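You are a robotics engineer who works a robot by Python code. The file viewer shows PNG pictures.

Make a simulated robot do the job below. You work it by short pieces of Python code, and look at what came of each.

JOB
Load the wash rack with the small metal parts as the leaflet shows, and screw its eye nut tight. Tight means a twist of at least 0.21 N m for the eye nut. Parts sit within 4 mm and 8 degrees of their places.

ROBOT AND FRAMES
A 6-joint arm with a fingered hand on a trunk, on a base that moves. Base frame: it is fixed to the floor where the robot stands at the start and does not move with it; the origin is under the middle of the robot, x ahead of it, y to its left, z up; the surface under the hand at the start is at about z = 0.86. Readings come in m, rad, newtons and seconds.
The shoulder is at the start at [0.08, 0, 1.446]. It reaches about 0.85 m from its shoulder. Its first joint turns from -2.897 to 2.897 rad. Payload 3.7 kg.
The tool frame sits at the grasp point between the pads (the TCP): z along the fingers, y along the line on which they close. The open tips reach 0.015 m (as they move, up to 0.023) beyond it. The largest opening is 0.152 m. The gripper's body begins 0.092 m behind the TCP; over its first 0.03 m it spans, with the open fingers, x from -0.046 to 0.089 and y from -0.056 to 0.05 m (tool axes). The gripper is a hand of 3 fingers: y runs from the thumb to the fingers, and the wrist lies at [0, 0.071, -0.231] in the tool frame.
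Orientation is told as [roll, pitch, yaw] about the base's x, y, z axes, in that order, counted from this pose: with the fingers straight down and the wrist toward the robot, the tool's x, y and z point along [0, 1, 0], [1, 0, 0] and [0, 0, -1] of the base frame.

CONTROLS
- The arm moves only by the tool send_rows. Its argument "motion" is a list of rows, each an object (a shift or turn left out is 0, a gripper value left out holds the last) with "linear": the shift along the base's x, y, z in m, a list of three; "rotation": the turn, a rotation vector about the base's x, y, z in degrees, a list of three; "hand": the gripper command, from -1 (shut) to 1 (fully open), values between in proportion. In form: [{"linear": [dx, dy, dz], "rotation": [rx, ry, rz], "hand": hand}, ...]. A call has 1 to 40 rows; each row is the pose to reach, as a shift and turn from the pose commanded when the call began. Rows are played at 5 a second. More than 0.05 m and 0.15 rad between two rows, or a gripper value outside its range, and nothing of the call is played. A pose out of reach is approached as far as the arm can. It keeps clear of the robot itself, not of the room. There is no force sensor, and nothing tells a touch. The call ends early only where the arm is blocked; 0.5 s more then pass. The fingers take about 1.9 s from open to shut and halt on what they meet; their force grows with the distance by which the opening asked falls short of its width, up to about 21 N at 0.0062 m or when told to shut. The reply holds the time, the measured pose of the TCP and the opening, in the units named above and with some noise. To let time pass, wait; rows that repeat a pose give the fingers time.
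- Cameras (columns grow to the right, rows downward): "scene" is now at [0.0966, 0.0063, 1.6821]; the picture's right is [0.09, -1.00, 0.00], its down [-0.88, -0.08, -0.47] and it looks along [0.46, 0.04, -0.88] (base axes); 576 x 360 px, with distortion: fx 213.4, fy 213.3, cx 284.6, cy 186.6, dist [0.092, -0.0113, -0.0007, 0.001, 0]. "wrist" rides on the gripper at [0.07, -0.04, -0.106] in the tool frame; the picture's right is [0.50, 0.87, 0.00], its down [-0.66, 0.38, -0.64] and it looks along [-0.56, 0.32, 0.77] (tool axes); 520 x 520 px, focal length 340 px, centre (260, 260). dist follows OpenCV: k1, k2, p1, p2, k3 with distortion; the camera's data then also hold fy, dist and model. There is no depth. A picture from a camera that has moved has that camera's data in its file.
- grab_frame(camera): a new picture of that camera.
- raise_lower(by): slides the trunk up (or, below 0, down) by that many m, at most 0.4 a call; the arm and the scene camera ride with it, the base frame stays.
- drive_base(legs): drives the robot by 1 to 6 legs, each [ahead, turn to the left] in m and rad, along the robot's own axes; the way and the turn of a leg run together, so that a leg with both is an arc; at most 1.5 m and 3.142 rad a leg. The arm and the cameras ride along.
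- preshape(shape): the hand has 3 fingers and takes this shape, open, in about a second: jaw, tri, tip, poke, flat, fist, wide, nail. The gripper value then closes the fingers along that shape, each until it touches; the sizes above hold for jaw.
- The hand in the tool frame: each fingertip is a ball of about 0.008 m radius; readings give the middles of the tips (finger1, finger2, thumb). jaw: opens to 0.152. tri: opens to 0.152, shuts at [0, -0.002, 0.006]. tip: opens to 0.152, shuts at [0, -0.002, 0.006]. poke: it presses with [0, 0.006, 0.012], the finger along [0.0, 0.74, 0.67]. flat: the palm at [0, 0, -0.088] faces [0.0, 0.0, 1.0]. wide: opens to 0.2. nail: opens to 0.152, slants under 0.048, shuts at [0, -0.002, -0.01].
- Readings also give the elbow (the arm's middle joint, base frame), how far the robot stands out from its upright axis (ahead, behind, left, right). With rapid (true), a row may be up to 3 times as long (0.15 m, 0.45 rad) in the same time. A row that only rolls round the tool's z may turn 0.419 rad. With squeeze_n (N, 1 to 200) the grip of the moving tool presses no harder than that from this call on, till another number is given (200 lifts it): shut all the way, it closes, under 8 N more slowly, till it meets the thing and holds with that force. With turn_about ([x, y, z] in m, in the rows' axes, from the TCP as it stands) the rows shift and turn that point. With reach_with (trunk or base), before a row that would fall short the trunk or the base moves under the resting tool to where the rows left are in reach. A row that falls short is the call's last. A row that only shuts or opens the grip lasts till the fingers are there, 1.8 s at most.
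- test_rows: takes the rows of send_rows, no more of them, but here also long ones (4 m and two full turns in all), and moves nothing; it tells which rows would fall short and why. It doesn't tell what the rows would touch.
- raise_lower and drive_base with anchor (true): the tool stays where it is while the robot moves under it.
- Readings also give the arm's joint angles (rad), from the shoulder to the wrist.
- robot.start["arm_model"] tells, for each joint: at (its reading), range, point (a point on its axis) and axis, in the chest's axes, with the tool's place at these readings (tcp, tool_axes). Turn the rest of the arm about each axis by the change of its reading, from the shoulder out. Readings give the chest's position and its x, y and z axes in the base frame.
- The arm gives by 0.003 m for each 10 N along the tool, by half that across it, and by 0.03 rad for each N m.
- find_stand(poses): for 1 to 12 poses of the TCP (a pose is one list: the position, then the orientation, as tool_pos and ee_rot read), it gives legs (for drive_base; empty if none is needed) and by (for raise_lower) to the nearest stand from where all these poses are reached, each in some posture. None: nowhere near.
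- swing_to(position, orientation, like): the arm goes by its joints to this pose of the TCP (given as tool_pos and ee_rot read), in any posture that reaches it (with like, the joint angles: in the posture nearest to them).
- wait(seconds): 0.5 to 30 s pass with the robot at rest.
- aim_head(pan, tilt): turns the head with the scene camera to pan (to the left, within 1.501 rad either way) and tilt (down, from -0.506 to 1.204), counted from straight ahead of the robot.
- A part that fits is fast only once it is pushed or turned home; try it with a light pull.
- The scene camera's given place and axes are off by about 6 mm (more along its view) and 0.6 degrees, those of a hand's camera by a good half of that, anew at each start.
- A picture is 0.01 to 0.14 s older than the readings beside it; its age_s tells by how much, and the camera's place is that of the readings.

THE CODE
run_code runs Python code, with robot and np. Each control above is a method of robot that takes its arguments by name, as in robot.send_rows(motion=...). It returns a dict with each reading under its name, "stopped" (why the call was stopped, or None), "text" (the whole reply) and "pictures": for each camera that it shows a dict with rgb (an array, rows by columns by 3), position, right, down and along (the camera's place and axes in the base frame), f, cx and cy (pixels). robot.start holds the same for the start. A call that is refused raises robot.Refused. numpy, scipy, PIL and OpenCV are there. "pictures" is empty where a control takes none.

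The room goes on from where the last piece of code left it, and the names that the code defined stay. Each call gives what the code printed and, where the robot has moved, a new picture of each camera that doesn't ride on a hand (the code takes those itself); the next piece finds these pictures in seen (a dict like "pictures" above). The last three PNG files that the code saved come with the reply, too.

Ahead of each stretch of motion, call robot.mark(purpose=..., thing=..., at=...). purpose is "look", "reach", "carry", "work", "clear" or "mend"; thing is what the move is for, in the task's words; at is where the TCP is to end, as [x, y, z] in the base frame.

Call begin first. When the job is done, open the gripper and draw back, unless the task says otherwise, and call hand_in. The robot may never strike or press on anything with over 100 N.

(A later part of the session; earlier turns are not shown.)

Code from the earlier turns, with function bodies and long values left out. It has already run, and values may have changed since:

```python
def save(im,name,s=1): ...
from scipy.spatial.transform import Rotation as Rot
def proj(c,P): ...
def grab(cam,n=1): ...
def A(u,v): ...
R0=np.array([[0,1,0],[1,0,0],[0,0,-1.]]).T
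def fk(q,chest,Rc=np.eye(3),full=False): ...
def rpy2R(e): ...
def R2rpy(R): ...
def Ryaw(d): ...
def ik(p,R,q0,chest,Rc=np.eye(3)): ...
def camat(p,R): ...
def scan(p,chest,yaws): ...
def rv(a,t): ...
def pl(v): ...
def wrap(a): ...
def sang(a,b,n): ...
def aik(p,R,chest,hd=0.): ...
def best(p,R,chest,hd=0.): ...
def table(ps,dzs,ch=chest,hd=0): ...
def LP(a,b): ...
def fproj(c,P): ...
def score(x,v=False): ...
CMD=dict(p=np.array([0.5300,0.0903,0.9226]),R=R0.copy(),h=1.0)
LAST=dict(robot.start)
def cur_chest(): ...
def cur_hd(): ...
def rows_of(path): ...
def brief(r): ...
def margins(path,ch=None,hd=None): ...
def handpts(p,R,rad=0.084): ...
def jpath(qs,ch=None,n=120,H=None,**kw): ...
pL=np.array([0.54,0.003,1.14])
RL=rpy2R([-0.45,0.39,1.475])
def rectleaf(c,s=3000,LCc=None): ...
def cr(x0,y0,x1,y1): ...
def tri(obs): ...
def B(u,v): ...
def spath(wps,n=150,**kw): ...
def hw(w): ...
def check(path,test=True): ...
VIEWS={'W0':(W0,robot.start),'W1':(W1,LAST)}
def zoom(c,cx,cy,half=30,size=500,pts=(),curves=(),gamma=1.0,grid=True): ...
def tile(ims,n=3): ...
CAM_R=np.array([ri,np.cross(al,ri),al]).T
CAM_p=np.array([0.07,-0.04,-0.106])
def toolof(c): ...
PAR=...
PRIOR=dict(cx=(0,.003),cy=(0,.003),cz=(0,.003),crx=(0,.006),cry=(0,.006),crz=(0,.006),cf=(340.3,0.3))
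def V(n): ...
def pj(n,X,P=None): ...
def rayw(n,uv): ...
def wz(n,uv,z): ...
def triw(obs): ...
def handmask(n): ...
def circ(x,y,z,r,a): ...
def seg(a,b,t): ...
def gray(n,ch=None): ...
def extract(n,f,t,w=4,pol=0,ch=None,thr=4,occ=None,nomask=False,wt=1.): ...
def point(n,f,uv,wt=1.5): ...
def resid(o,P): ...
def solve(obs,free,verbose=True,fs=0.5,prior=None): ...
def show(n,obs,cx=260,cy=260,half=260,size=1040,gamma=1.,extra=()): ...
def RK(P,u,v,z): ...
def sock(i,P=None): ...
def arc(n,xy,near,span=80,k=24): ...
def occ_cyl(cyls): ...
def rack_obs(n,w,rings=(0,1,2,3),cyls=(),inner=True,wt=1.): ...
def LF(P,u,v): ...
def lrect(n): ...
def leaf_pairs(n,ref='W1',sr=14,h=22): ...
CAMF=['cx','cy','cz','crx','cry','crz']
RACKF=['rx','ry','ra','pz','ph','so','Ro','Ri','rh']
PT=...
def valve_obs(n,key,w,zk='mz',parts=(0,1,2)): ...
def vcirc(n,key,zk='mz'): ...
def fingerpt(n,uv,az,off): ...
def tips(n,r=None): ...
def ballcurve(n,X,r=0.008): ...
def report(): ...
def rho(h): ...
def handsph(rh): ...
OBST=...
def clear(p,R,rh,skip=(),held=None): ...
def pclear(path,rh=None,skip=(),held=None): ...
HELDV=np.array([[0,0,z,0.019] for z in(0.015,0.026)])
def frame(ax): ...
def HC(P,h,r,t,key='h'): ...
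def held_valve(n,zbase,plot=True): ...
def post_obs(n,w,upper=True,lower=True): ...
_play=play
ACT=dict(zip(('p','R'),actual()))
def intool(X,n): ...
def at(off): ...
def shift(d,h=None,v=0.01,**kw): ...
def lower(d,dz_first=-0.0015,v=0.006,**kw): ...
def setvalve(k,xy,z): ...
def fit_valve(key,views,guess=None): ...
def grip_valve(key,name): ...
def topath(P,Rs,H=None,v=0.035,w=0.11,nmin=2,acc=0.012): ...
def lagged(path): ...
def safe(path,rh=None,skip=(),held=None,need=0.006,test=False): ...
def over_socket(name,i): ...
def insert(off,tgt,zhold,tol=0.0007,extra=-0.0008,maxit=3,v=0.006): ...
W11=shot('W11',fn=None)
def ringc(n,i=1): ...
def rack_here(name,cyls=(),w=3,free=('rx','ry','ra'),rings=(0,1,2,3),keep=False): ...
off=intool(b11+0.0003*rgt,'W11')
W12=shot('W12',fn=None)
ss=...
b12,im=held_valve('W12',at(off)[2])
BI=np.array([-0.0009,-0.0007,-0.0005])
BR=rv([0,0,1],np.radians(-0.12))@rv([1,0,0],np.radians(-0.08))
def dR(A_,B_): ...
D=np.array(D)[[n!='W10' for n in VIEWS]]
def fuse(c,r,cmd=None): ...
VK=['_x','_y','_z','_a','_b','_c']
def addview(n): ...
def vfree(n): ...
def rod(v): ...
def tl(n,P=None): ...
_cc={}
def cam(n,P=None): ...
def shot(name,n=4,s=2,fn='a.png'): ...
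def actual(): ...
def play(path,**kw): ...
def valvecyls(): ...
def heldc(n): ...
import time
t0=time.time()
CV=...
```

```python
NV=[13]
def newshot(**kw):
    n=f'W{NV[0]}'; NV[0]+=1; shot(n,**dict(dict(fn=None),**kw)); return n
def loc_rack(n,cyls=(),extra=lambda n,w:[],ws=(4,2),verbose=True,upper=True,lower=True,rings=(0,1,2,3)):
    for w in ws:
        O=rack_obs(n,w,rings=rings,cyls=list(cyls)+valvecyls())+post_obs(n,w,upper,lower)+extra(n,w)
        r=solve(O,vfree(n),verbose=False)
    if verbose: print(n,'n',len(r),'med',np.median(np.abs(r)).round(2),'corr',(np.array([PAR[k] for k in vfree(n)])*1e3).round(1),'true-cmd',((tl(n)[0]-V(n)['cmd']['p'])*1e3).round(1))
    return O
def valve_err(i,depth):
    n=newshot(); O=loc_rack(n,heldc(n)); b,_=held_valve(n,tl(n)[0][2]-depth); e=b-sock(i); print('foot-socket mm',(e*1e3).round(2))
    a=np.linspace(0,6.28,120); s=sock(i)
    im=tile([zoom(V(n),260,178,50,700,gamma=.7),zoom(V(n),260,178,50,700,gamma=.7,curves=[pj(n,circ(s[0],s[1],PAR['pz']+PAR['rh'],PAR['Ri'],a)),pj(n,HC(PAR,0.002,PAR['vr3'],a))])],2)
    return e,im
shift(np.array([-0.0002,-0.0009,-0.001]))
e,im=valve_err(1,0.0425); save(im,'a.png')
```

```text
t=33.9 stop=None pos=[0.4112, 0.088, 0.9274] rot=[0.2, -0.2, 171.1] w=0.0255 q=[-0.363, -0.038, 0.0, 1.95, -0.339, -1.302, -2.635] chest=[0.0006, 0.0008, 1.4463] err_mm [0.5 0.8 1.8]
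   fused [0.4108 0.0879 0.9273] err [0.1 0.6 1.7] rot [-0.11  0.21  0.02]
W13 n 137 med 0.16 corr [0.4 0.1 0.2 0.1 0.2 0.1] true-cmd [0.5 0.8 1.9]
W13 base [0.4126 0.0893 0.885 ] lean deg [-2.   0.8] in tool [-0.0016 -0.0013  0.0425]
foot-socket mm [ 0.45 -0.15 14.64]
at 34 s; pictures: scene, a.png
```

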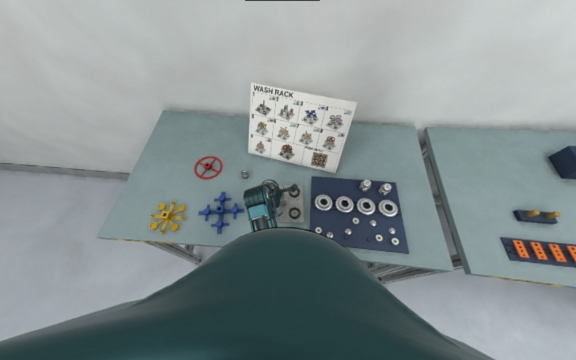

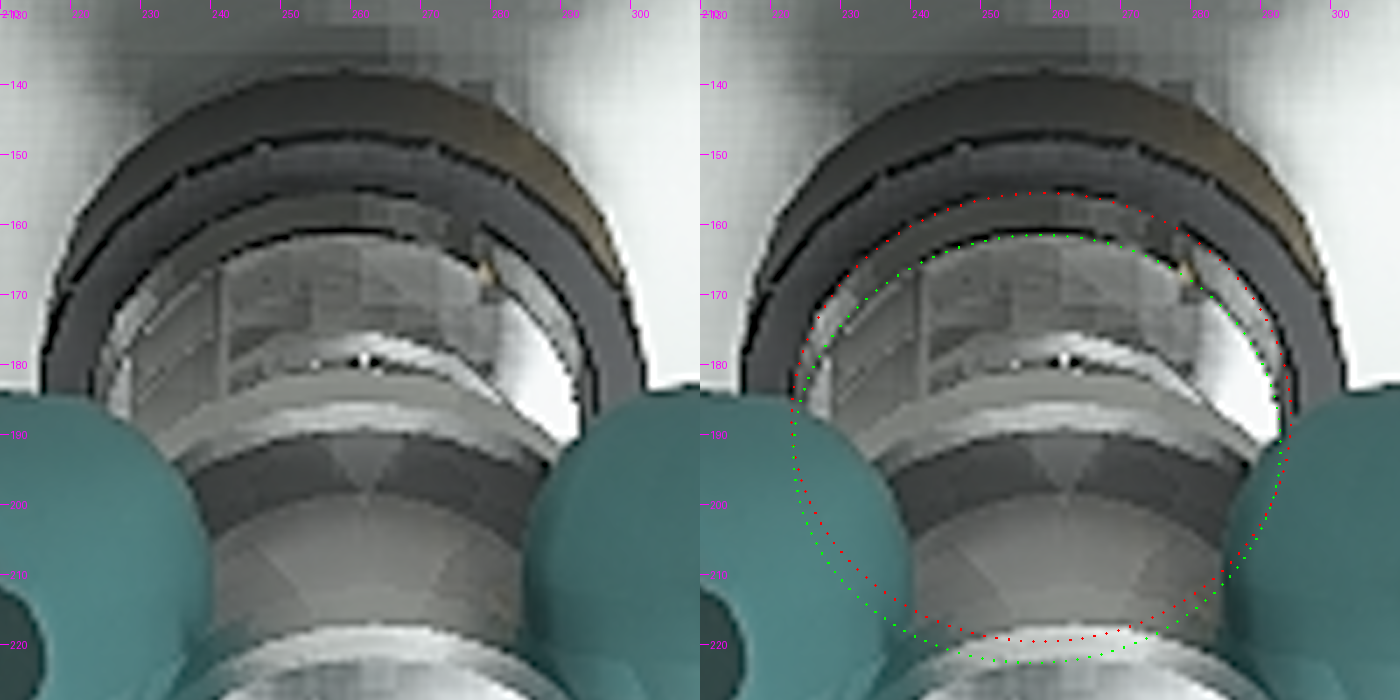

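```python
def enter(e,first,total,v=0.002):
    "e: part minus target; go down `first` slowly, then the rest if the hand followed"
    z0=ACT['p'][2]
    lower([-e[0],-e[1],-first],dz_first=-0.001,v=v)
    got=z0-ACT['p'][2]; print('went',round(got*1e3,1),'of',round(first*1e3,1))
    if got<first-0.0022: print('HELD UP'); return False
    rest=total-got
    if rest>0.001:
        shift(np.array([0,0,-rest]),v=0.005); print('went',round((z0-ACT['p'][2])*1e3,1),'of',round(total*1e3,1))
    return True
robot.mark(purpose='carry',thing='second valve (small metal part)',at=[0.411,0.088,0.913])
ok=enter(e,0.008,e[2])
n=newshot(); save(zoom(V(n),262,205,80,780),'a.png')
```

```text
t=35.4 stop=None pos=[0.4104, 0.088, 0.9191] rot=[0.2, -0.2, 171.1] w=0.0248 q=[-0.365, -0.044, 0.0, 1.922, -0.342, -1.271, -2.623] chest=[0.0005, 0.0009, 1.4463] err_mm [0.1 0.6 1.5]
   fused [0.4106 0.0881 0.9189] err [0.3 0.7 1.3] rot [-0.12  0.22  0.08]
went 8.4 of 8.0
t=36.3 stop=None pos=[0.4104, 0.0876, 0.9141] rot=[0.2, -0.1, 171.1] w=0.0258 q=[-0.368, -0.047, 0.0, 1.906, -0.347, -1.251, -2.613] chest=[0.0001, 0.0004, 1.4464] err_mm [0.1 0.2 2.7]
   fused [0.4105 0.0883 0.9142] err [0.2 0.9 2.8] rot [-0.12  0.12  0.07]
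went 13.1 of 14.6
at 36 s; pictures: scene, a.png
```

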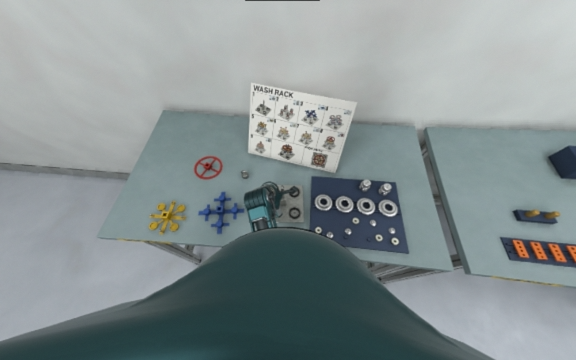

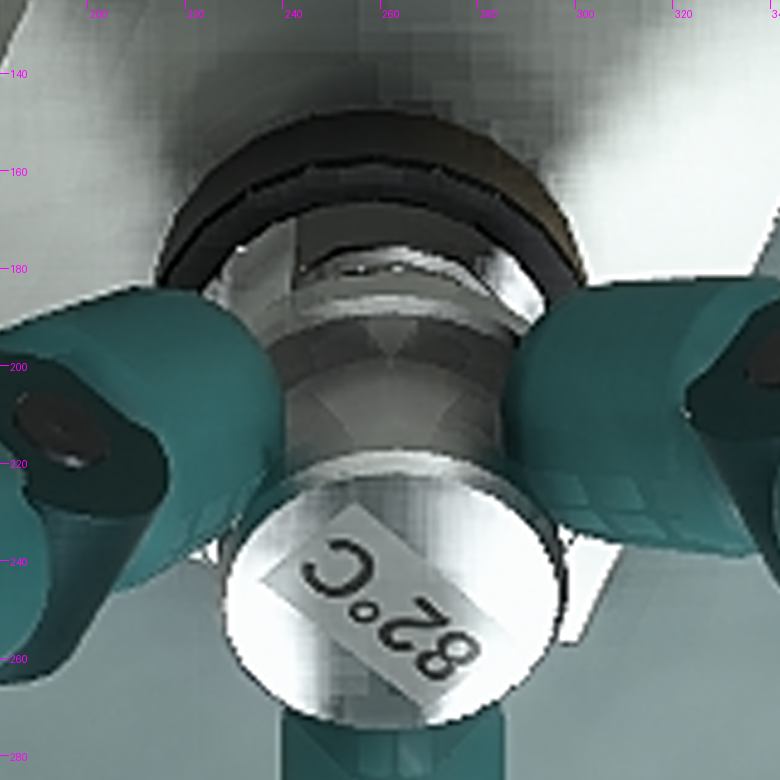

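```python
PAR['mz']=0.869; PAR['vz1']+=0.001; PAR['vz2']+=0.001
setvalve('v1',sock(1),PAR['pz']); s=sock(1)
fit_valve('v2',[('W7',(0,)),('W8',(0,))]); v2=np.array([PAR['v2x'],PAR['v2y']])
def release(h,thing,**kw):
    robot.mark(purpose='clear',thing=thing,at=(CMD['p']+[0,0,0.03]).tolist())
    return play([(CMD['p'],CMD['R'],h)],**kw)
def planned(h,fn):
    h0=CMD['h']; CMD['h']=h
    try: return fn()
    finally: CMD['h']=h0
g=CMD['p'].copy()
def mk():
    path=spath([(g+[-0.002,0.002,0.03],Ryaw(171),-0.45),(np.r_[s[:2]+[-0.014,0.008],0.99],Ryaw(171),-0.45),(np.array([0.385,0.02,1.0]),Ryaw(160),-0.45),(np.array([0.46,-0.14,0.99]),Ryaw(135),-0.4),(np.r_[v2+[-0.006,0.01],0.965],Ryaw(116),-0.38),(np.r_[v2,0.94],Ryaw(115),-0.38)])
    return path,safe(path,skip=('v1',))
path,ok=planned(-0.45,mk); print(best(np.r_[v2,0.912],Ryaw(115),cur_chest()))
if ok:
    release(-0.45,'second valve (small metal part)')
    robot.mark(purpose='reach',thing='third valve (small metal part)',at=[*map(float,v2),0.913])
    play(path); n3=newshot(fn='a.png')
    S=grab('scene',8); save(S['rgb'][165:240,240:340],'b.png',8)
```

```text
n 45 med|r| 0.39 out 0.13 v2x=0.5670(0.1) v2y=-0.2930(0.1)
rows 21 min margin 0.25 max dq 0.19
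clear mm {'post': (9, 0), 'v2': (17, 20)}
clear mm {'post': (8, 6), 'v2': (17, 22)}
(array([ 0.4648,  0.7556,  0.    ,  0.6423, -0.5386, -0.8916, -2.2374]), np.float64(0.30673615410386623))
t=37.4 stop=None pos=[0.4105, 0.0889, 0.9129] rot=[0.2, -0.2, 171.1] w=0.0431 q=[-0.368, -0.049, 0.0, 1.902, -0.347, -1.25, -2.611] chest=[0.0005, 0.0008, 1.4463] err_mm [0.2 1.5 1.5]
   fused [0.4101 0.0887 0.9126] err [-0.2  1.3  1.1] rot [-0.14  0.28  0.04]
t=42.1 stop=None pos=[0.5676, -0.2917, 0.9418] rot=[-0.1, -0.3, 115.3] w=0.047 q=[0.466, 0.71, 0.0, 0.85, -0.473, -1.03, -2.342] chest=[0.0007, 0.0005, 1.4463] err_mm [0.6 1.3 1.8]
   fused [ 0.5664 -0.292   0.9418] err [-0.6  1.   1.8] rot [ 0.38 -0.07  0.36]
at 42 s; pictures: scene, a.png, b.png
```

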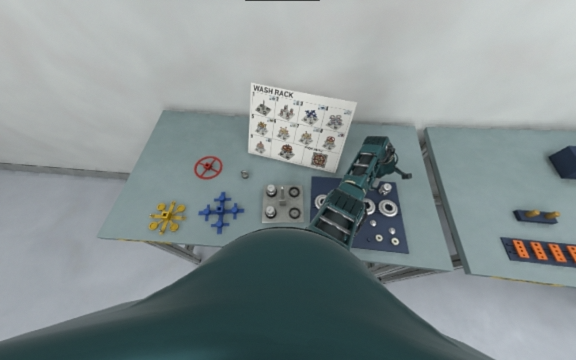

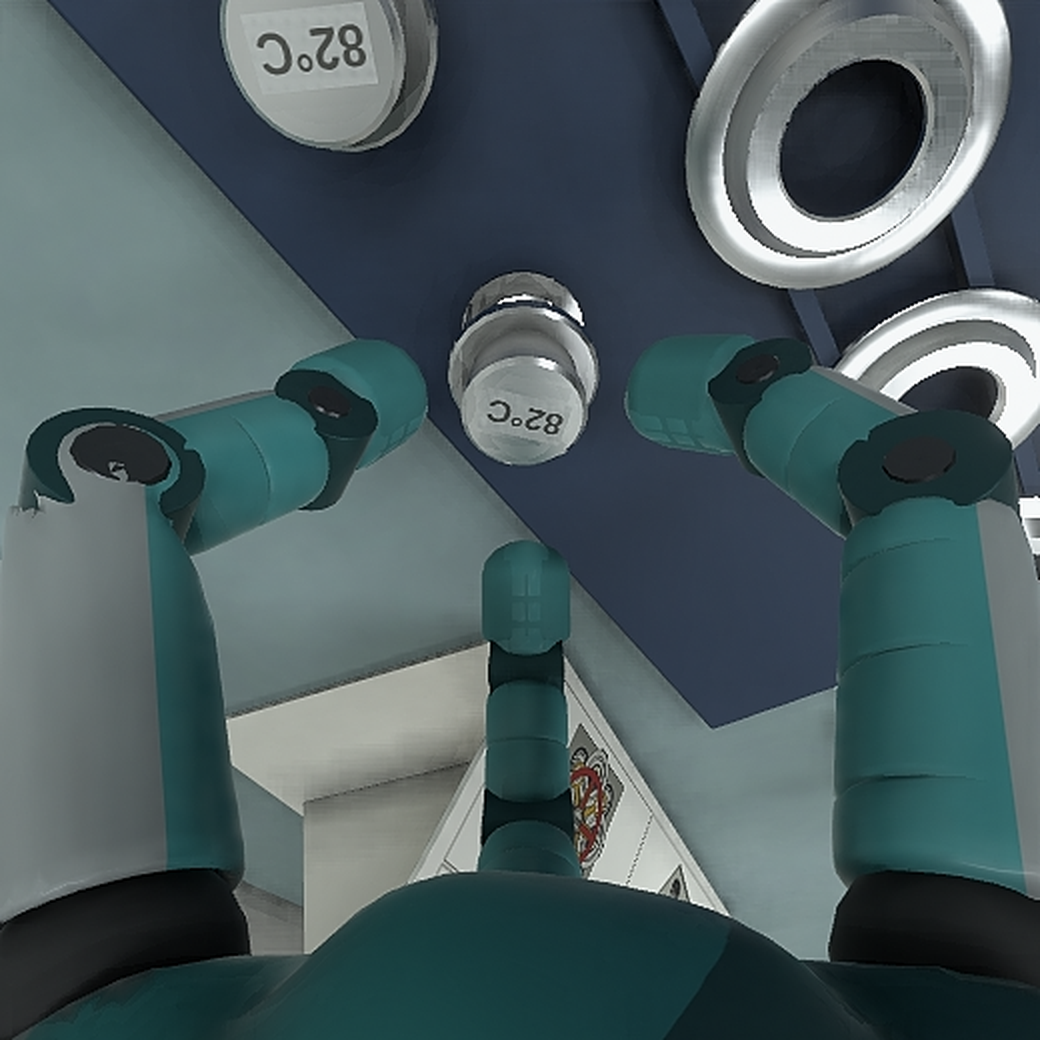

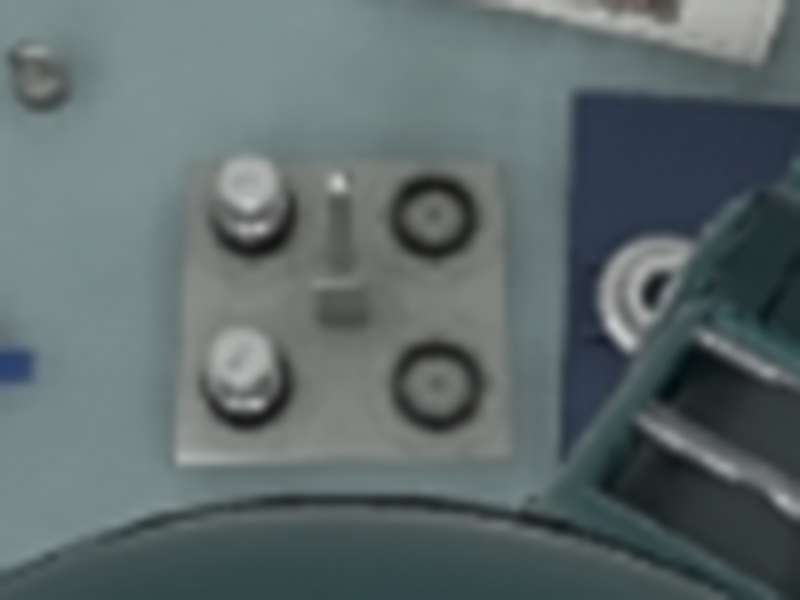

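```python
fit_valve('v2',[(n3,(0,1,2))]); fit_valve('v3',[(n3,(0,))],(157,23))
def grip_valve(key):
    g=np.array([PAR[key+'x'],PAR[key+'y'],0.9125])+CMD['R']@[0.0003,0,0]
    e=ACT['p']-CMD['p']
    pth=spath([(g-e*[.7,.7,.6],CMD['R'],-0.45)],v=0.014); r=play(pth); print('off mm',(ACT['p']-g)*1e3)
    if np.linalg.norm((ACT['p']-g)[:2])<0.003 and abs(ACT['p'][2]-g[2])<0.0025:
        r=play([(CMD['p'],CMD['R'],-1)],squeeze_n=10); print(r['fingertips'])
        n=newshot(); b,im=held_valve(n,PAR['mz']); return intool(b,n),im
off,im=grip_valve('v2'); save(im,'b.png')
s=sock(2); g=CMD['p']; Rp=Ryaw(150); pe=np.r_[s[:2],0.8865]-Rp@off-[0,0.0005,0.0005]
path=spath([(g+[0,0,0.03],Ryaw(115),-1),(np.array([0.45,-0.13,0.955]),Ryaw(136),-1),(np.r_[s[:2]+[-0.004,-0.02],0.946],Ryaw(150),-1),(pe,Rp,-1)])
if 0.022<LAST['gripper_width']<0.029 and safe(path,0.021,skip=('v2',),held=HELDV):
    robot.mark(purpose='carry',thing='third valve (small metal part)',at=[float(s[0]),float(s[1]),0.914])
    play(path); setvalve('v2',(0,0),0); e,im=valve_err(2,off[2]); save(im,'a.png')
```

```text
n 84 med|r| 0.28 out 0.04 v2x=0.5669(0.1) v2y=-0.2921(0.1)
n 18 med|r| 0.16 out 0.06 v3x=0.5559(0.1) v3y=-0.3703(0.1)
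t=43.2 stop=None pos=[0.5677, -0.2922, 0.913] rot=[-0.1, -0.3, 115.3] w=0.0409 q=[0.466, 0.75, 0.0, 0.656, -0.525, -0.895, -2.253] chest=[0.0005, 0.0007, 1.4463] err_mm [0.6 0.7 1.6]
   fused [ 0.5673 -0.2921  0.9128] err [0.2 0.9 1.4] rot [ 0.32 -0.07  0.37]
off mm [0.5879 0.1389 0.283 ]
t=44.5 stop=None pos=[0.5677, -0.2921, 0.9127] rot=[-0.1, -0.3, 115.3] w=0.0264 q=[0.466, 0.752, 0.0, 0.654, -0.525, -0.895, -2.251] chest=[0.0007, 0.0007, 1.4463] err_mm [0.6 0.8 1.3]
   fused [ 0.5674 -0.2921  0.9127] err [0.4 0.9 1.3] rot [ 0.33 -0.07  0.34]
[[0.0183, 0.0093, 0.0058], [-0.0192, 0.0102, 0.0063], [-0.0001, -0.0187, 0.0054]]
W16 base [ 0.5677 -0.2904  0.869 ] lean deg [-0.5 -0.5] in tool [-0.0009  0.0012  0.0437]
rows 15 min margin 0.32 max dq 0.2
clear mm {'post': (15, 14)}
clear mm {'post': (16, 16), 'v3': (30, 0)}
t=48.0 stop=None pos=[0.4254, -0.0077, 0.9297] rot=[-0.2, 0.0, 150.1] w=0.0261 q=[-0.098, -0.028, 0.0, 1.944, -0.391, -1.333, -2.545] chest=[0.0005, 0.0008, 1.4463] err_mm [4.2 0.6 0. ]
   fused [ 0.4249 -0.0072  0.9298] err [3.7 1.1 0.1] rot [ 0.2  -0.11  0.16]
W17 n 231 med 0.21 corr [-1.   0.  -0.6 -0.2  0.2  0.3] true-cmd [ 2.7  1.1 -0.5]
W17 base [ 0.4241 -0.0056  0.8855] lean deg [-0.7 -0.3] in tool [-0.0013  0.0006  0.0437]
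foot-socket mm [ 3.52  0.91 15.15]
at 48 s; pictures: scene, b.png, a.png
```

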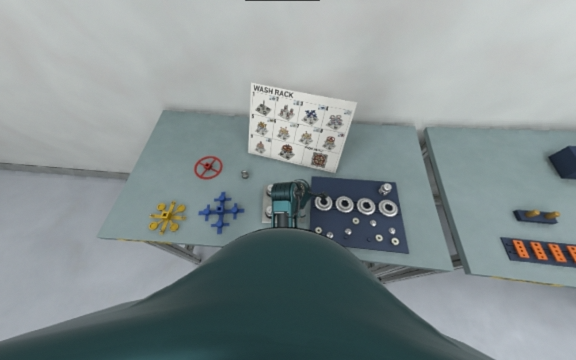

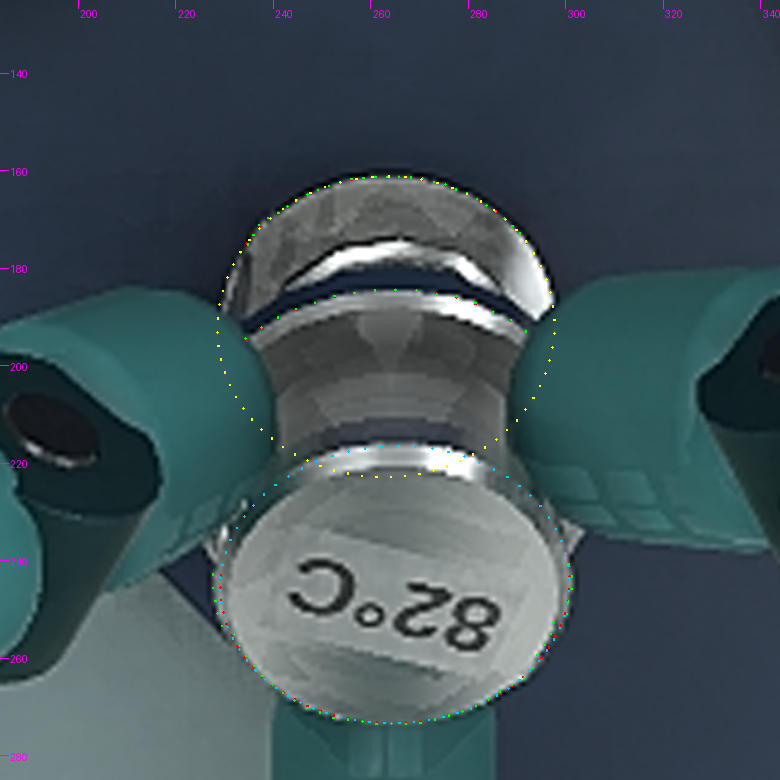

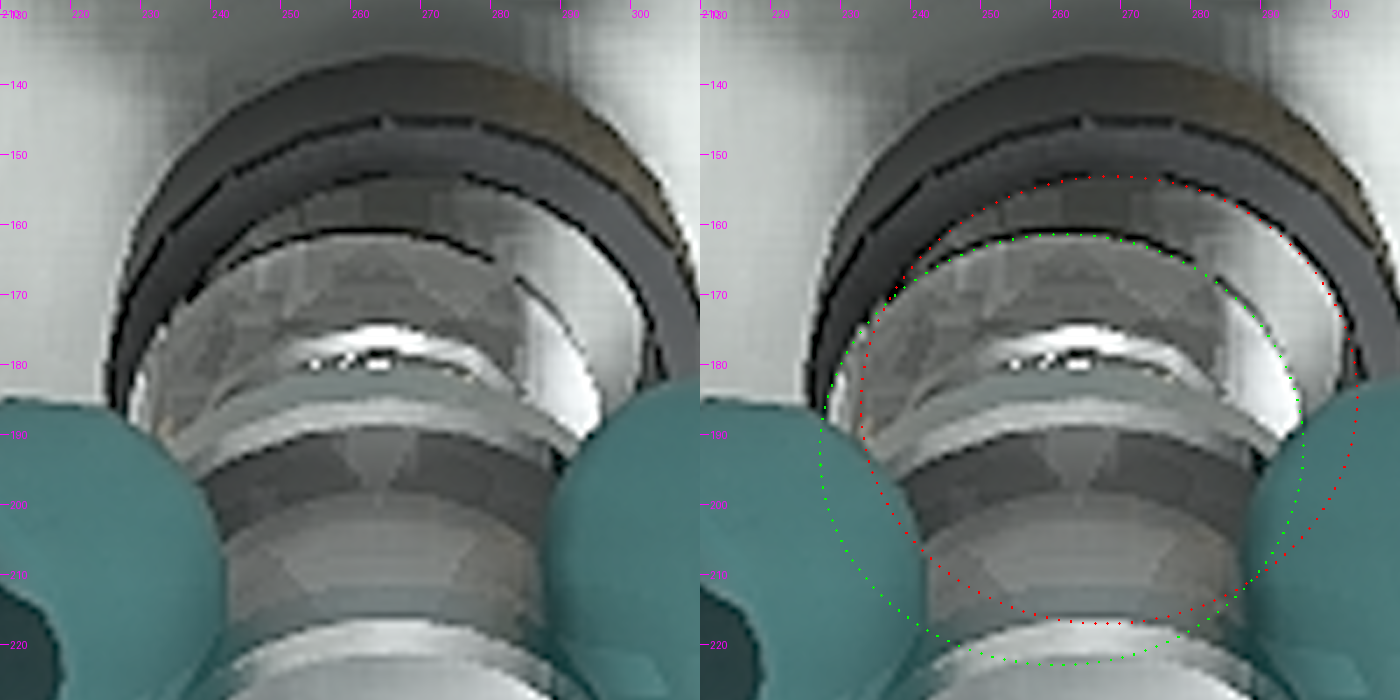

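```python
def centre(errfn,e,tol=0.00055,maxit=3,gain=1.0,dz=0.):
    im=None
    for it in range(maxit):
        if np.linalg.norm(e[:2])<tol: break
        shift(np.r_[-gain*e[:2],dz if it==0 else 0]); e,im=errfn()
    return e,im,np.linalg.norm(e[:2])<tol*1.3
e,im,ok=centre(lambda:valve_err(2,off[2]),e,tol=0.0007,maxit=2,dz=-0.001); save(im,'a.png')
if ok:
    ok=enter(e,0.007,e[2]-0.0003); n=newshot(); save(zoom(V(n),262,205,80,780),'b.png')
```

```text
t=48.9 stop=None pos=[0.4193, -0.0078, 0.9303] rot=[-0.2, 0.0, 150.2] w=0.0262 q=[-0.096, -0.042, 0.0, 1.96, -0.391, -1.333, -2.545] chest=[0.0006, 0.0008, 1.4463] err_mm [1.6 1.5 1.6]
   fused [ 0.4196 -0.0081  0.93  ] err [2.  1.2 1.3] rot [ 0.2  -0.15  0.14]
W18 n 208 med 0.19 corr [-0.4  0.3 -0.6 -0.1  0.2  0.3] true-cmd [1.5 1.5 0.8]
W18 base [ 0.4194 -0.0062  0.8858] lean deg [-0.4 -0.3] in tool [-0.0013  0.0006  0.0437]
foot-socket mm [-1.16  0.3  15.4 ]
t=49.8 stop=None pos=[0.4192, -0.0078, 0.9302] rot=[-0.2, 0.0, 150.1] w=0.0261 q=[-0.096, -0.042, 0.0, 1.96, -0.391, -1.335, -2.545] chest=[0.0006, 0.0008, 1.4463] err_mm [0.4 1.8 1.5]
   fused [ 0.4197 -0.0081  0.9299] err [0.8 1.4 1.2] rot [ 0.2  -0.1   0.08]
W19 n 211 med 0.19 corr [-0.5  0.4 -0.4 -0.1 -0.1  0.7] true-cmd [0.3 1.8 0.8]
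W19 base [ 0.4192 -0.0059  0.8858] lean deg [-0.  -0.9] in tool [-0.0014  0.0009  0.0437]
foot-socket mm [-1.4   0.58 15.45]
at 50 s; pictures: scene, a.png
```

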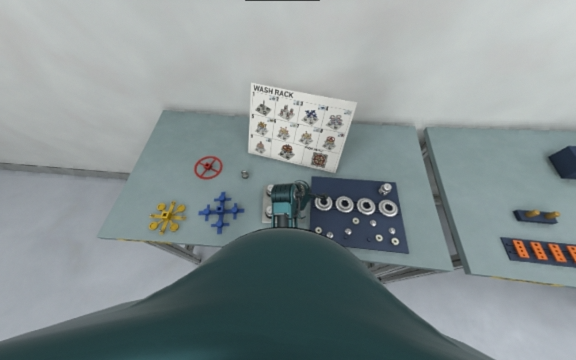

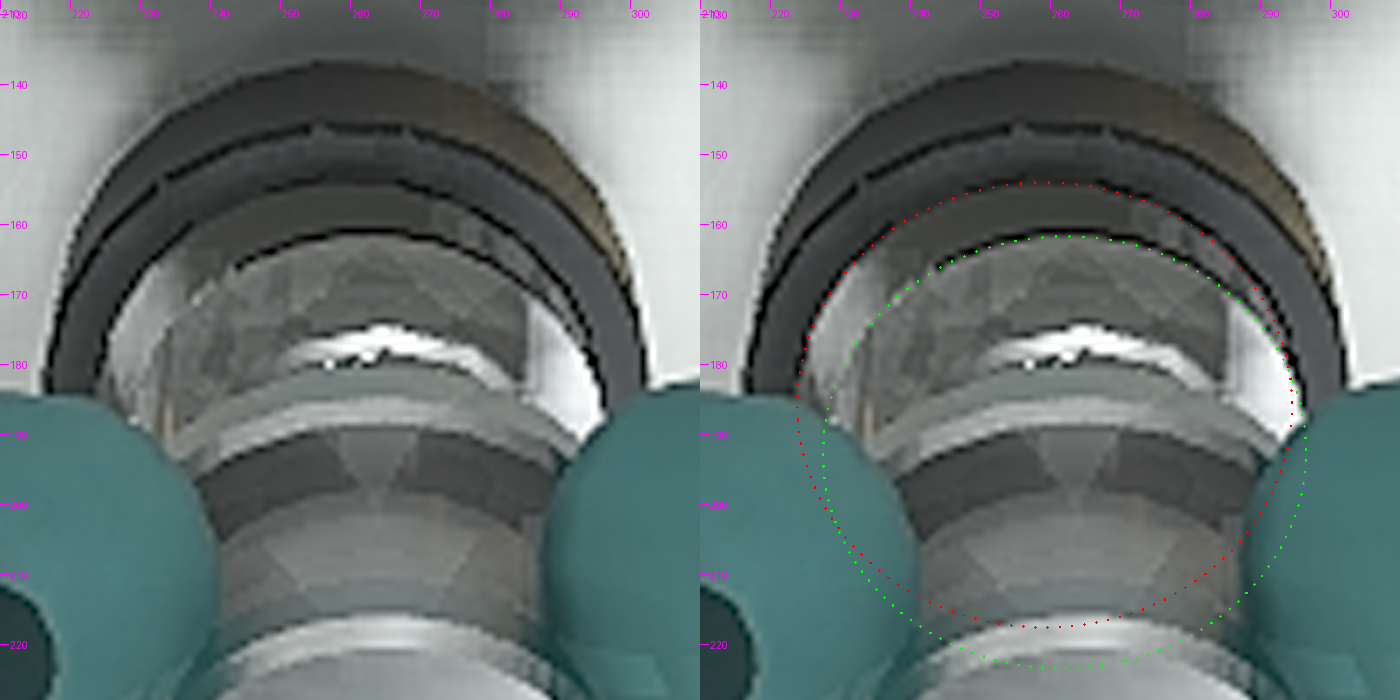

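```python
shift(np.array([0.0013,-0.0004,-0.0022])); e,im=valve_err(2,off[2]); save(im,'a.png')
if np.linalg.norm(e[:2])<0.00075:
    ok=enter(e*0.7,0.006,e[2]-0.0003); n=newshot(); save(zoom(V(n),262,205,80,780),'b.png')
```

```text
t=50.7 stop=None pos=[0.4209, -0.0095, 0.9273] rot=[-0.2, 0.0, 150.1] w=0.0255 q=[-0.093, -0.038, 0.0, 1.948, -0.389, -1.325, -2.546] chest=[0.0006, 0.0008, 1.4463] err_mm [0.8 0.5 0.8]
   fused [ 0.4215 -0.009   0.9276] err [1.4 1.  1.1] rot [ 0.21 -0.11  0.16]
W20 n 218 med 0.22 corr [-0.7  0.1 -0.4  0.   0.3  0. ] true-cmd [0.7 1.  0.7]
W20 base [ 0.4205 -0.0075  0.8835] lean deg [ 0.4 -0.5] in tool [-0.0009  0.0009  0.0437]
foot-socket mm [-0.05 -0.98 13.11]
at 51 s; pictures: scene, a.png
```

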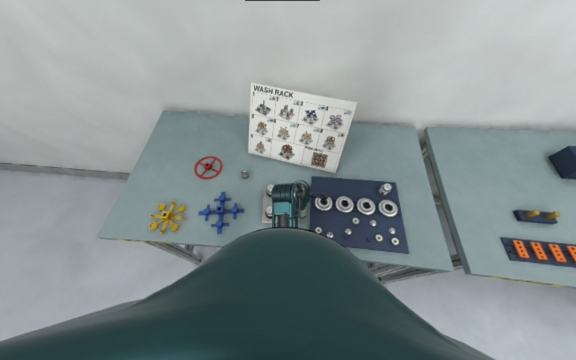

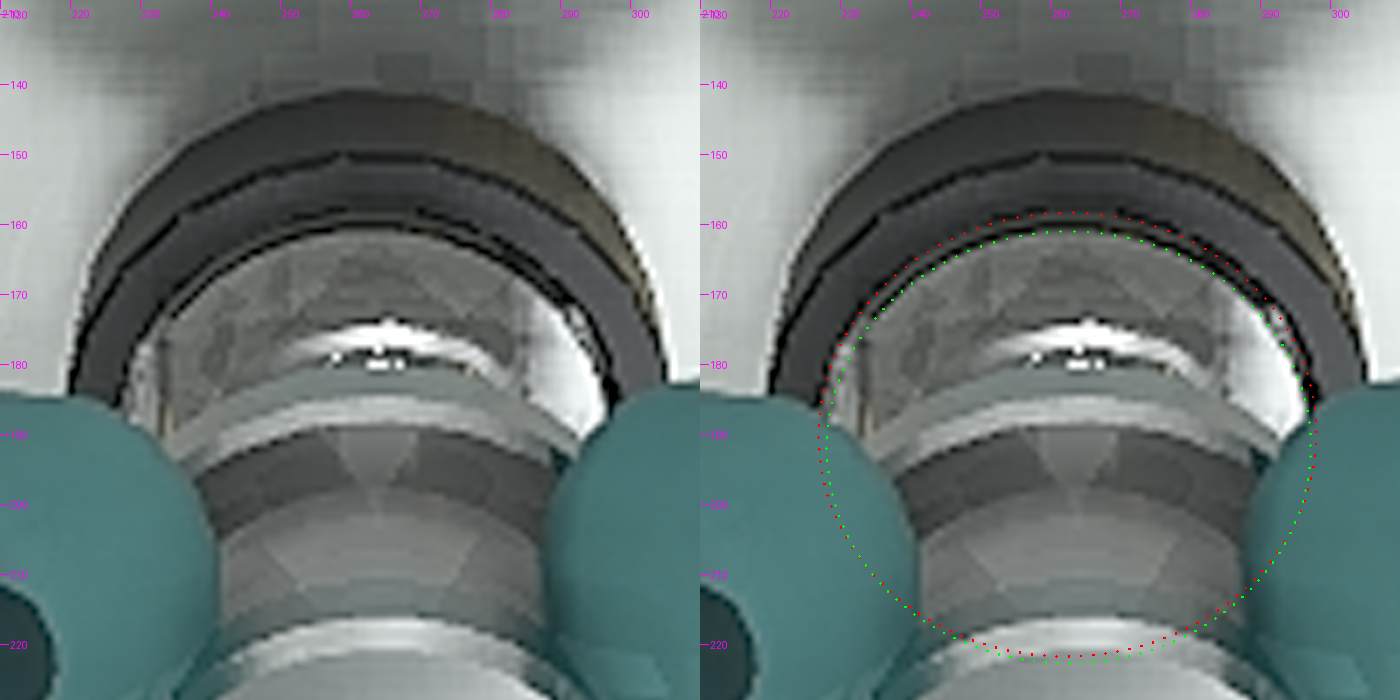

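```python
def enter(e,first,total,v=0.0017,dz0=-0.0004):
    z0=ACT['p'][2]
    lower([-e[0],-e[1],-first],dz_first=dz0,v=v)
    got=z0-ACT['p'][2]; print('went',round(got*1e3,1),'of',round(first*1e3,1))
    if got<first-0.002: print('HELD UP'); return False
    rest=total-got
    if rest>0.001:
        shift(np.array([0,0,-rest]),v=0.005); print('went',round((z0-ACT['p'][2])*1e3,1),'of',round(total*1e3,1))
    return True
ok=enter(e*0.9,0.006,e[2]-0.0003); n=newshot(); save(zoom(V(n),262,205,80,780),'b.png')
```

```text
t=52.2 stop=None pos=[0.4214, -0.0077, 0.9215] rot=[-0.2, 0.0, 150.1] w=0.0255 q=[-0.094, -0.044, 0.0, 1.93, -0.391, -1.306, -2.536] chest=[0.0006, 0.0008, 1.4463] err_mm [1.2 1.4 1. ]
   fused [ 0.4206 -0.0084  0.9211] err [0.4 0.7 0.6] rot [ 0.22 -0.05  0.13]
went 6.5 of 6.0
t=53.1 stop=None pos=[0.42, -0.0095, 0.9158] rot=[-0.2, 0.0, 150.2] w=0.0255 q=[-0.094, -0.049, 0.0, 1.913, -0.394, -1.285, -2.527] chest=[0.0006, 0.0008, 1.4463] err_mm [-0.2 -0.4  1.7]
   fused [ 0.4202 -0.0089  0.9154] err [0.1 0.2 1.2] rot [ 0.22 -0.11  0.18]
went 12.2 of 12.8
at 53 s; pictures: scene, b.png
```

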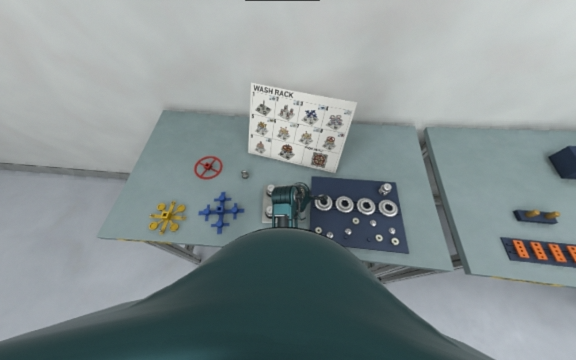

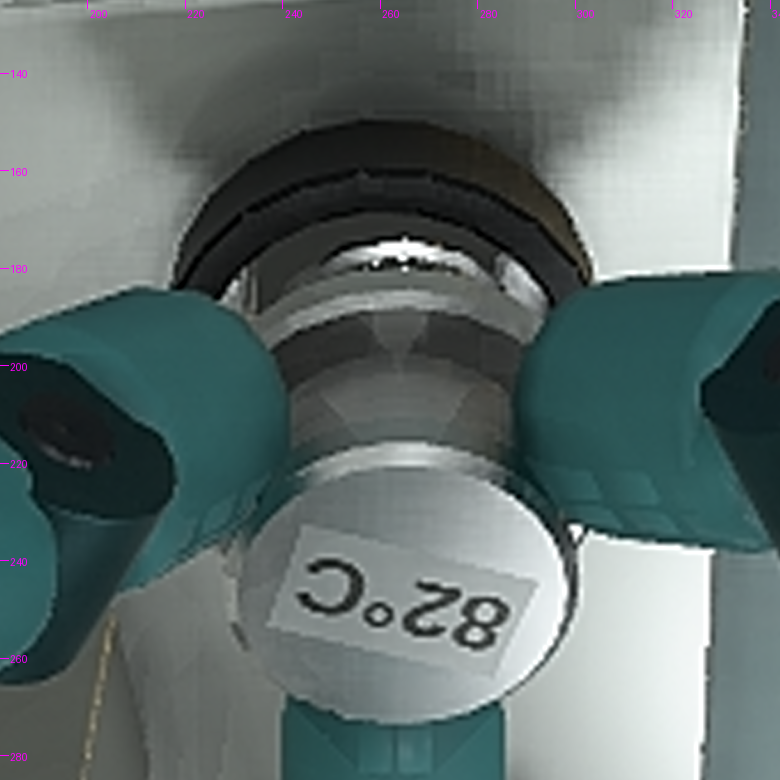

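```python
setvalve('v2',sock(2),PAR['pz']); s=sock(2); v3=np.array([PAR['v3x'],PAR['v3y']]); g=CMD['p'].copy()
def trunk(by,anchor=False):
    global LAST
    z0=cur_chest()[2]; r=robot.raise_lower(by=by,**(dict(anchor=True) if anchor else {})); LAST=r
    if not anchor: CMD['p']=CMD['p']+[0,0,cur_chest()[2]-z0]
    p,R=actual(); ACT.update(p=p,R=R); print(brief(r),'\n   fused',p,'err',((p-CMD['p'])*1e3).round(1),'rot',np.degrees(dR(R,CMD['R'])).round(2)); return r
def mk():
    path=spath([(g+[-0.001,-0.002,0.028],Ryaw(150),-0.45),(np.array([0.425,-0.06,0.965]),Ryaw(146),-0.45),(np.array([0.5,-0.25,0.985]),Ryaw(122),-0.4),(np.r_[v3-[0,0.0008],0.99],Ryaw(110),-0.38)])
    return path,safe(path,skip=('v2',))
path,ok=planned(-0.45,mk); print([best(np.r_[v3,0.911],Ryaw(110),cur_chest()+[0,0,d])[1] for d in(-0.04,-0.05,-0.06,-0.07)])
if ok:
    release(-0.45,'third valve (small metal part)')
    robot.mark(purpose='reach',thing='fourth valve (small metal part)',at=[*map(float,v3),0.913])
    play(path); n4a=newshot(fn='b.png'); trunk(-0.055); n4=newshot(fn='a.png')
```

```text
rows 16 min margin 0.28 max dq 0.2
clear mm {'post': (16, 0)}
clear mm {'post': (16, 0)}
[np.float64(0.05420711852222082), np.float64(0.1857530502243316), np.float64(0.27126458017756905), np.float64(0.3384928588903968)]
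t=54.3 stop=None pos=[0.42, -0.0095, 0.9155] rot=[-0.2, 0.0, 150.1] w=0.0415 q=[-0.094, -0.049, 0.0, 1.911, -0.394, -1.283, -2.525] chest=[0.0005, 0.0008, 1.4463] err_mm [-0.2 -0.4  1.4]
   fused [ 0.4203 -0.0088  0.915 ] err [0.1 0.3 0.9] rot [ 0.23 -0.12  0.12]
t=58.0 stop=None pos=[0.5555, -0.3706, 0.9891] rot=[0.1, -0.1, 110.2] w=0.0464 q=[0.593, 0.866, 0.0, 0.721, -0.454, -1.037, -2.395] chest=[0.0006, 0.0007, 1.4463] err_mm [-0.4  0.5 -0.9]
   fused [ 0.5561 -0.3711  0.9901] err [ 0.3 -0.   0.1] rot [0.03 0.12 0.19]
t=59.2 stop=None pos=[0.5547, -0.3708, 0.9351] rot=[0.1, -0.1, 110.2] w=0.0464 q=[0.592, 0.86, 0.0, 0.733, -0.452, -1.042, -2.396] chest=[-0.0001, -0.0001, 1.3921] 
   fused [ 0.555  -0.3705  0.9353] err [-0.8  0.6 -0.5] rot [-0.    0.05  0.19]
at 59 s; pictures: scene, b.png, a.png
```

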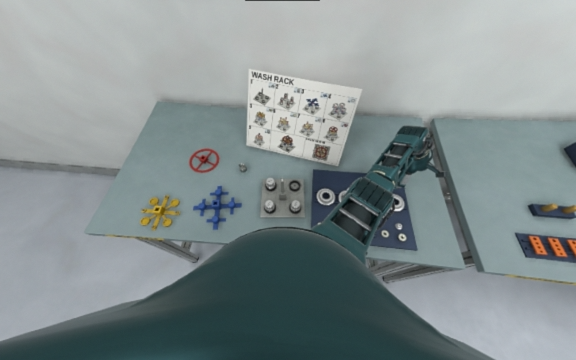

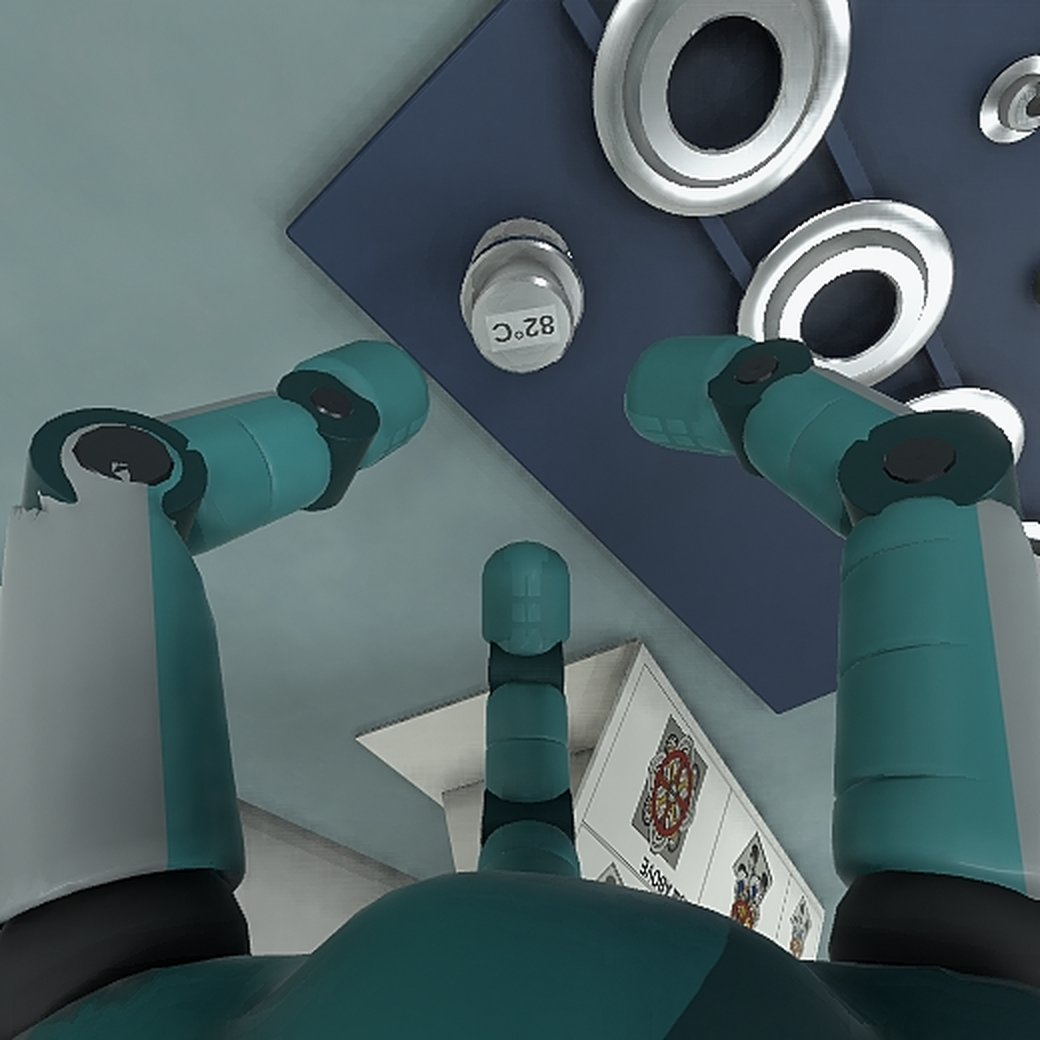

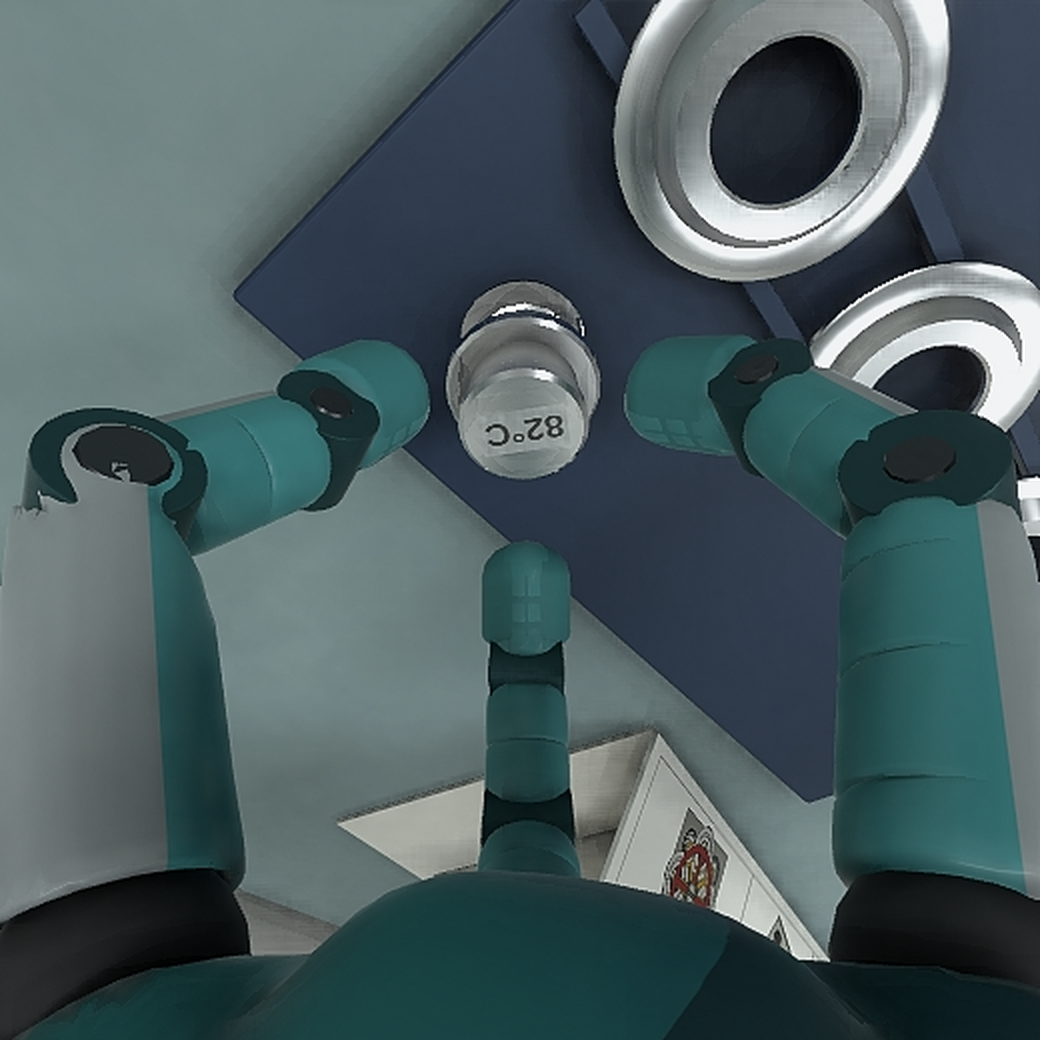

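```python
fit_valve('v3',[(n4,(0,1,2))])
off,im=grip_valve('v3'); save(im,'b.png')
def tail(path,dz,steps=(0.4,0.3,0.2,0.1)):
    p,R,h=path[-1]; return list(path)+[(p-[0,0,dz*c],R,h) for c in np.cumsum(steps)]
s=sock(3); g=CMD['p']; Rp=Ryaw(135); pe=np.r_[s[:2],0.8875]-Rp@off-[0.0003,0.0005,0.0008]
path=tail(spath([(g+[-0.002,0.004,0.025],Ryaw(110),-1),(np.array([0.545,-0.18,0.955]),Ryaw(122),-1),(np.r_[s[:2]+[0.012,-0.03],0.95],Ryaw(134),-1),(pe+[0,0,0.008],Rp,-1)]),0.008,(0.4,0.35,0.25))
if 0.022<LAST['gripper_width']<0.029 and safe(path,0.021,skip=('v3',),held=HELDV):
    robot.mark(purpose='carry',thing='fourth valve (small metal part)',at=[float(s[0]),float(s[1]),0.914])
    play(path); setvalve('v3',(0,0),0); e,im=valve_err(3,off[2]); save(im,'a.png')
```

```text
n 84 med|r| 0.39 out 0.04 v3x=0.5553(0.1) v3y=-0.3712(0.1)
t=60.3 stop=None pos=[0.5555, -0.3706, 0.9123] rot=[0.1, -0.1, 110.2] w=0.0406 q=[0.593, 0.899, 0.0, 0.559, -0.492, -0.922, -2.325] chest=[-0.0, -0.0001, 1.3922] err_mm [-0.1  1.2 -0.5]
   fused [ 0.556  -0.3715  0.9124] err [ 0.4  0.3 -0.4] rot [-0.03  0.06  0.22]
off mm [ 0.9909 -0.1197 -0.1344]
t=61.6 stop=None pos=[0.5549, -0.3704, 0.9116] rot=[0.1, -0.1, 110.2] w=0.0244 q=[0.593, 0.899, 0.0, 0.562, -0.49, -0.925, -2.327] chest=[-0.0004, 0.0001, 1.3922] err_mm [-0.7  1.4 -1.2]
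   fused [ 0.5557 -0.3712  0.9125] err [ 0.1  0.6 -0.3] rot [0.01 0.06 0.23]
[[0.0184, 0.0102, 0.0064], [-0.0178, 0.0108, 0.0056], [0.0002, -0.0195, 0.0061]]
W24 base [ 0.5561 -0.3701  0.869 ] lean deg [-0.1  0.6] in tool [-0.0008  0.0009  0.0435]
rows 19 min margin 0.29 max dq 0.15
clear mm {'post': (15, 18)}
clear mm {'post': (15, 20)}
t=65.9 stop=None pos=[0.5158, 0.0018, 0.9288] rot=[-0.2, 0.0, 135.3] w=0.024 q=[-0.131, 0.311, 0.0, 1.712, -0.531, -1.55, -2.347] chest=[-0.0, 0.0001, 1.3922] err_mm [-0.4  1.6 -1.4]
   fused [0.5161 0.0013 0.9296] err [-0.2  1.  -0.6] rot [ 0.19 -0.12  0.27]
W25 n 123 med 0.26 corr [ 0.1  0.3 -0.1  0.2 -0.1  0.3] true-cmd [-0.1  1.4 -0.8]
W25 base [0.5164 0.0029 0.8859] lean deg [-0.7  0.5] in tool [-0.001   0.0007  0.0435]
foot-socket mm [-0.08  1.02 15.57]
at 66 s; pictures: scene, b.png, a.png
```

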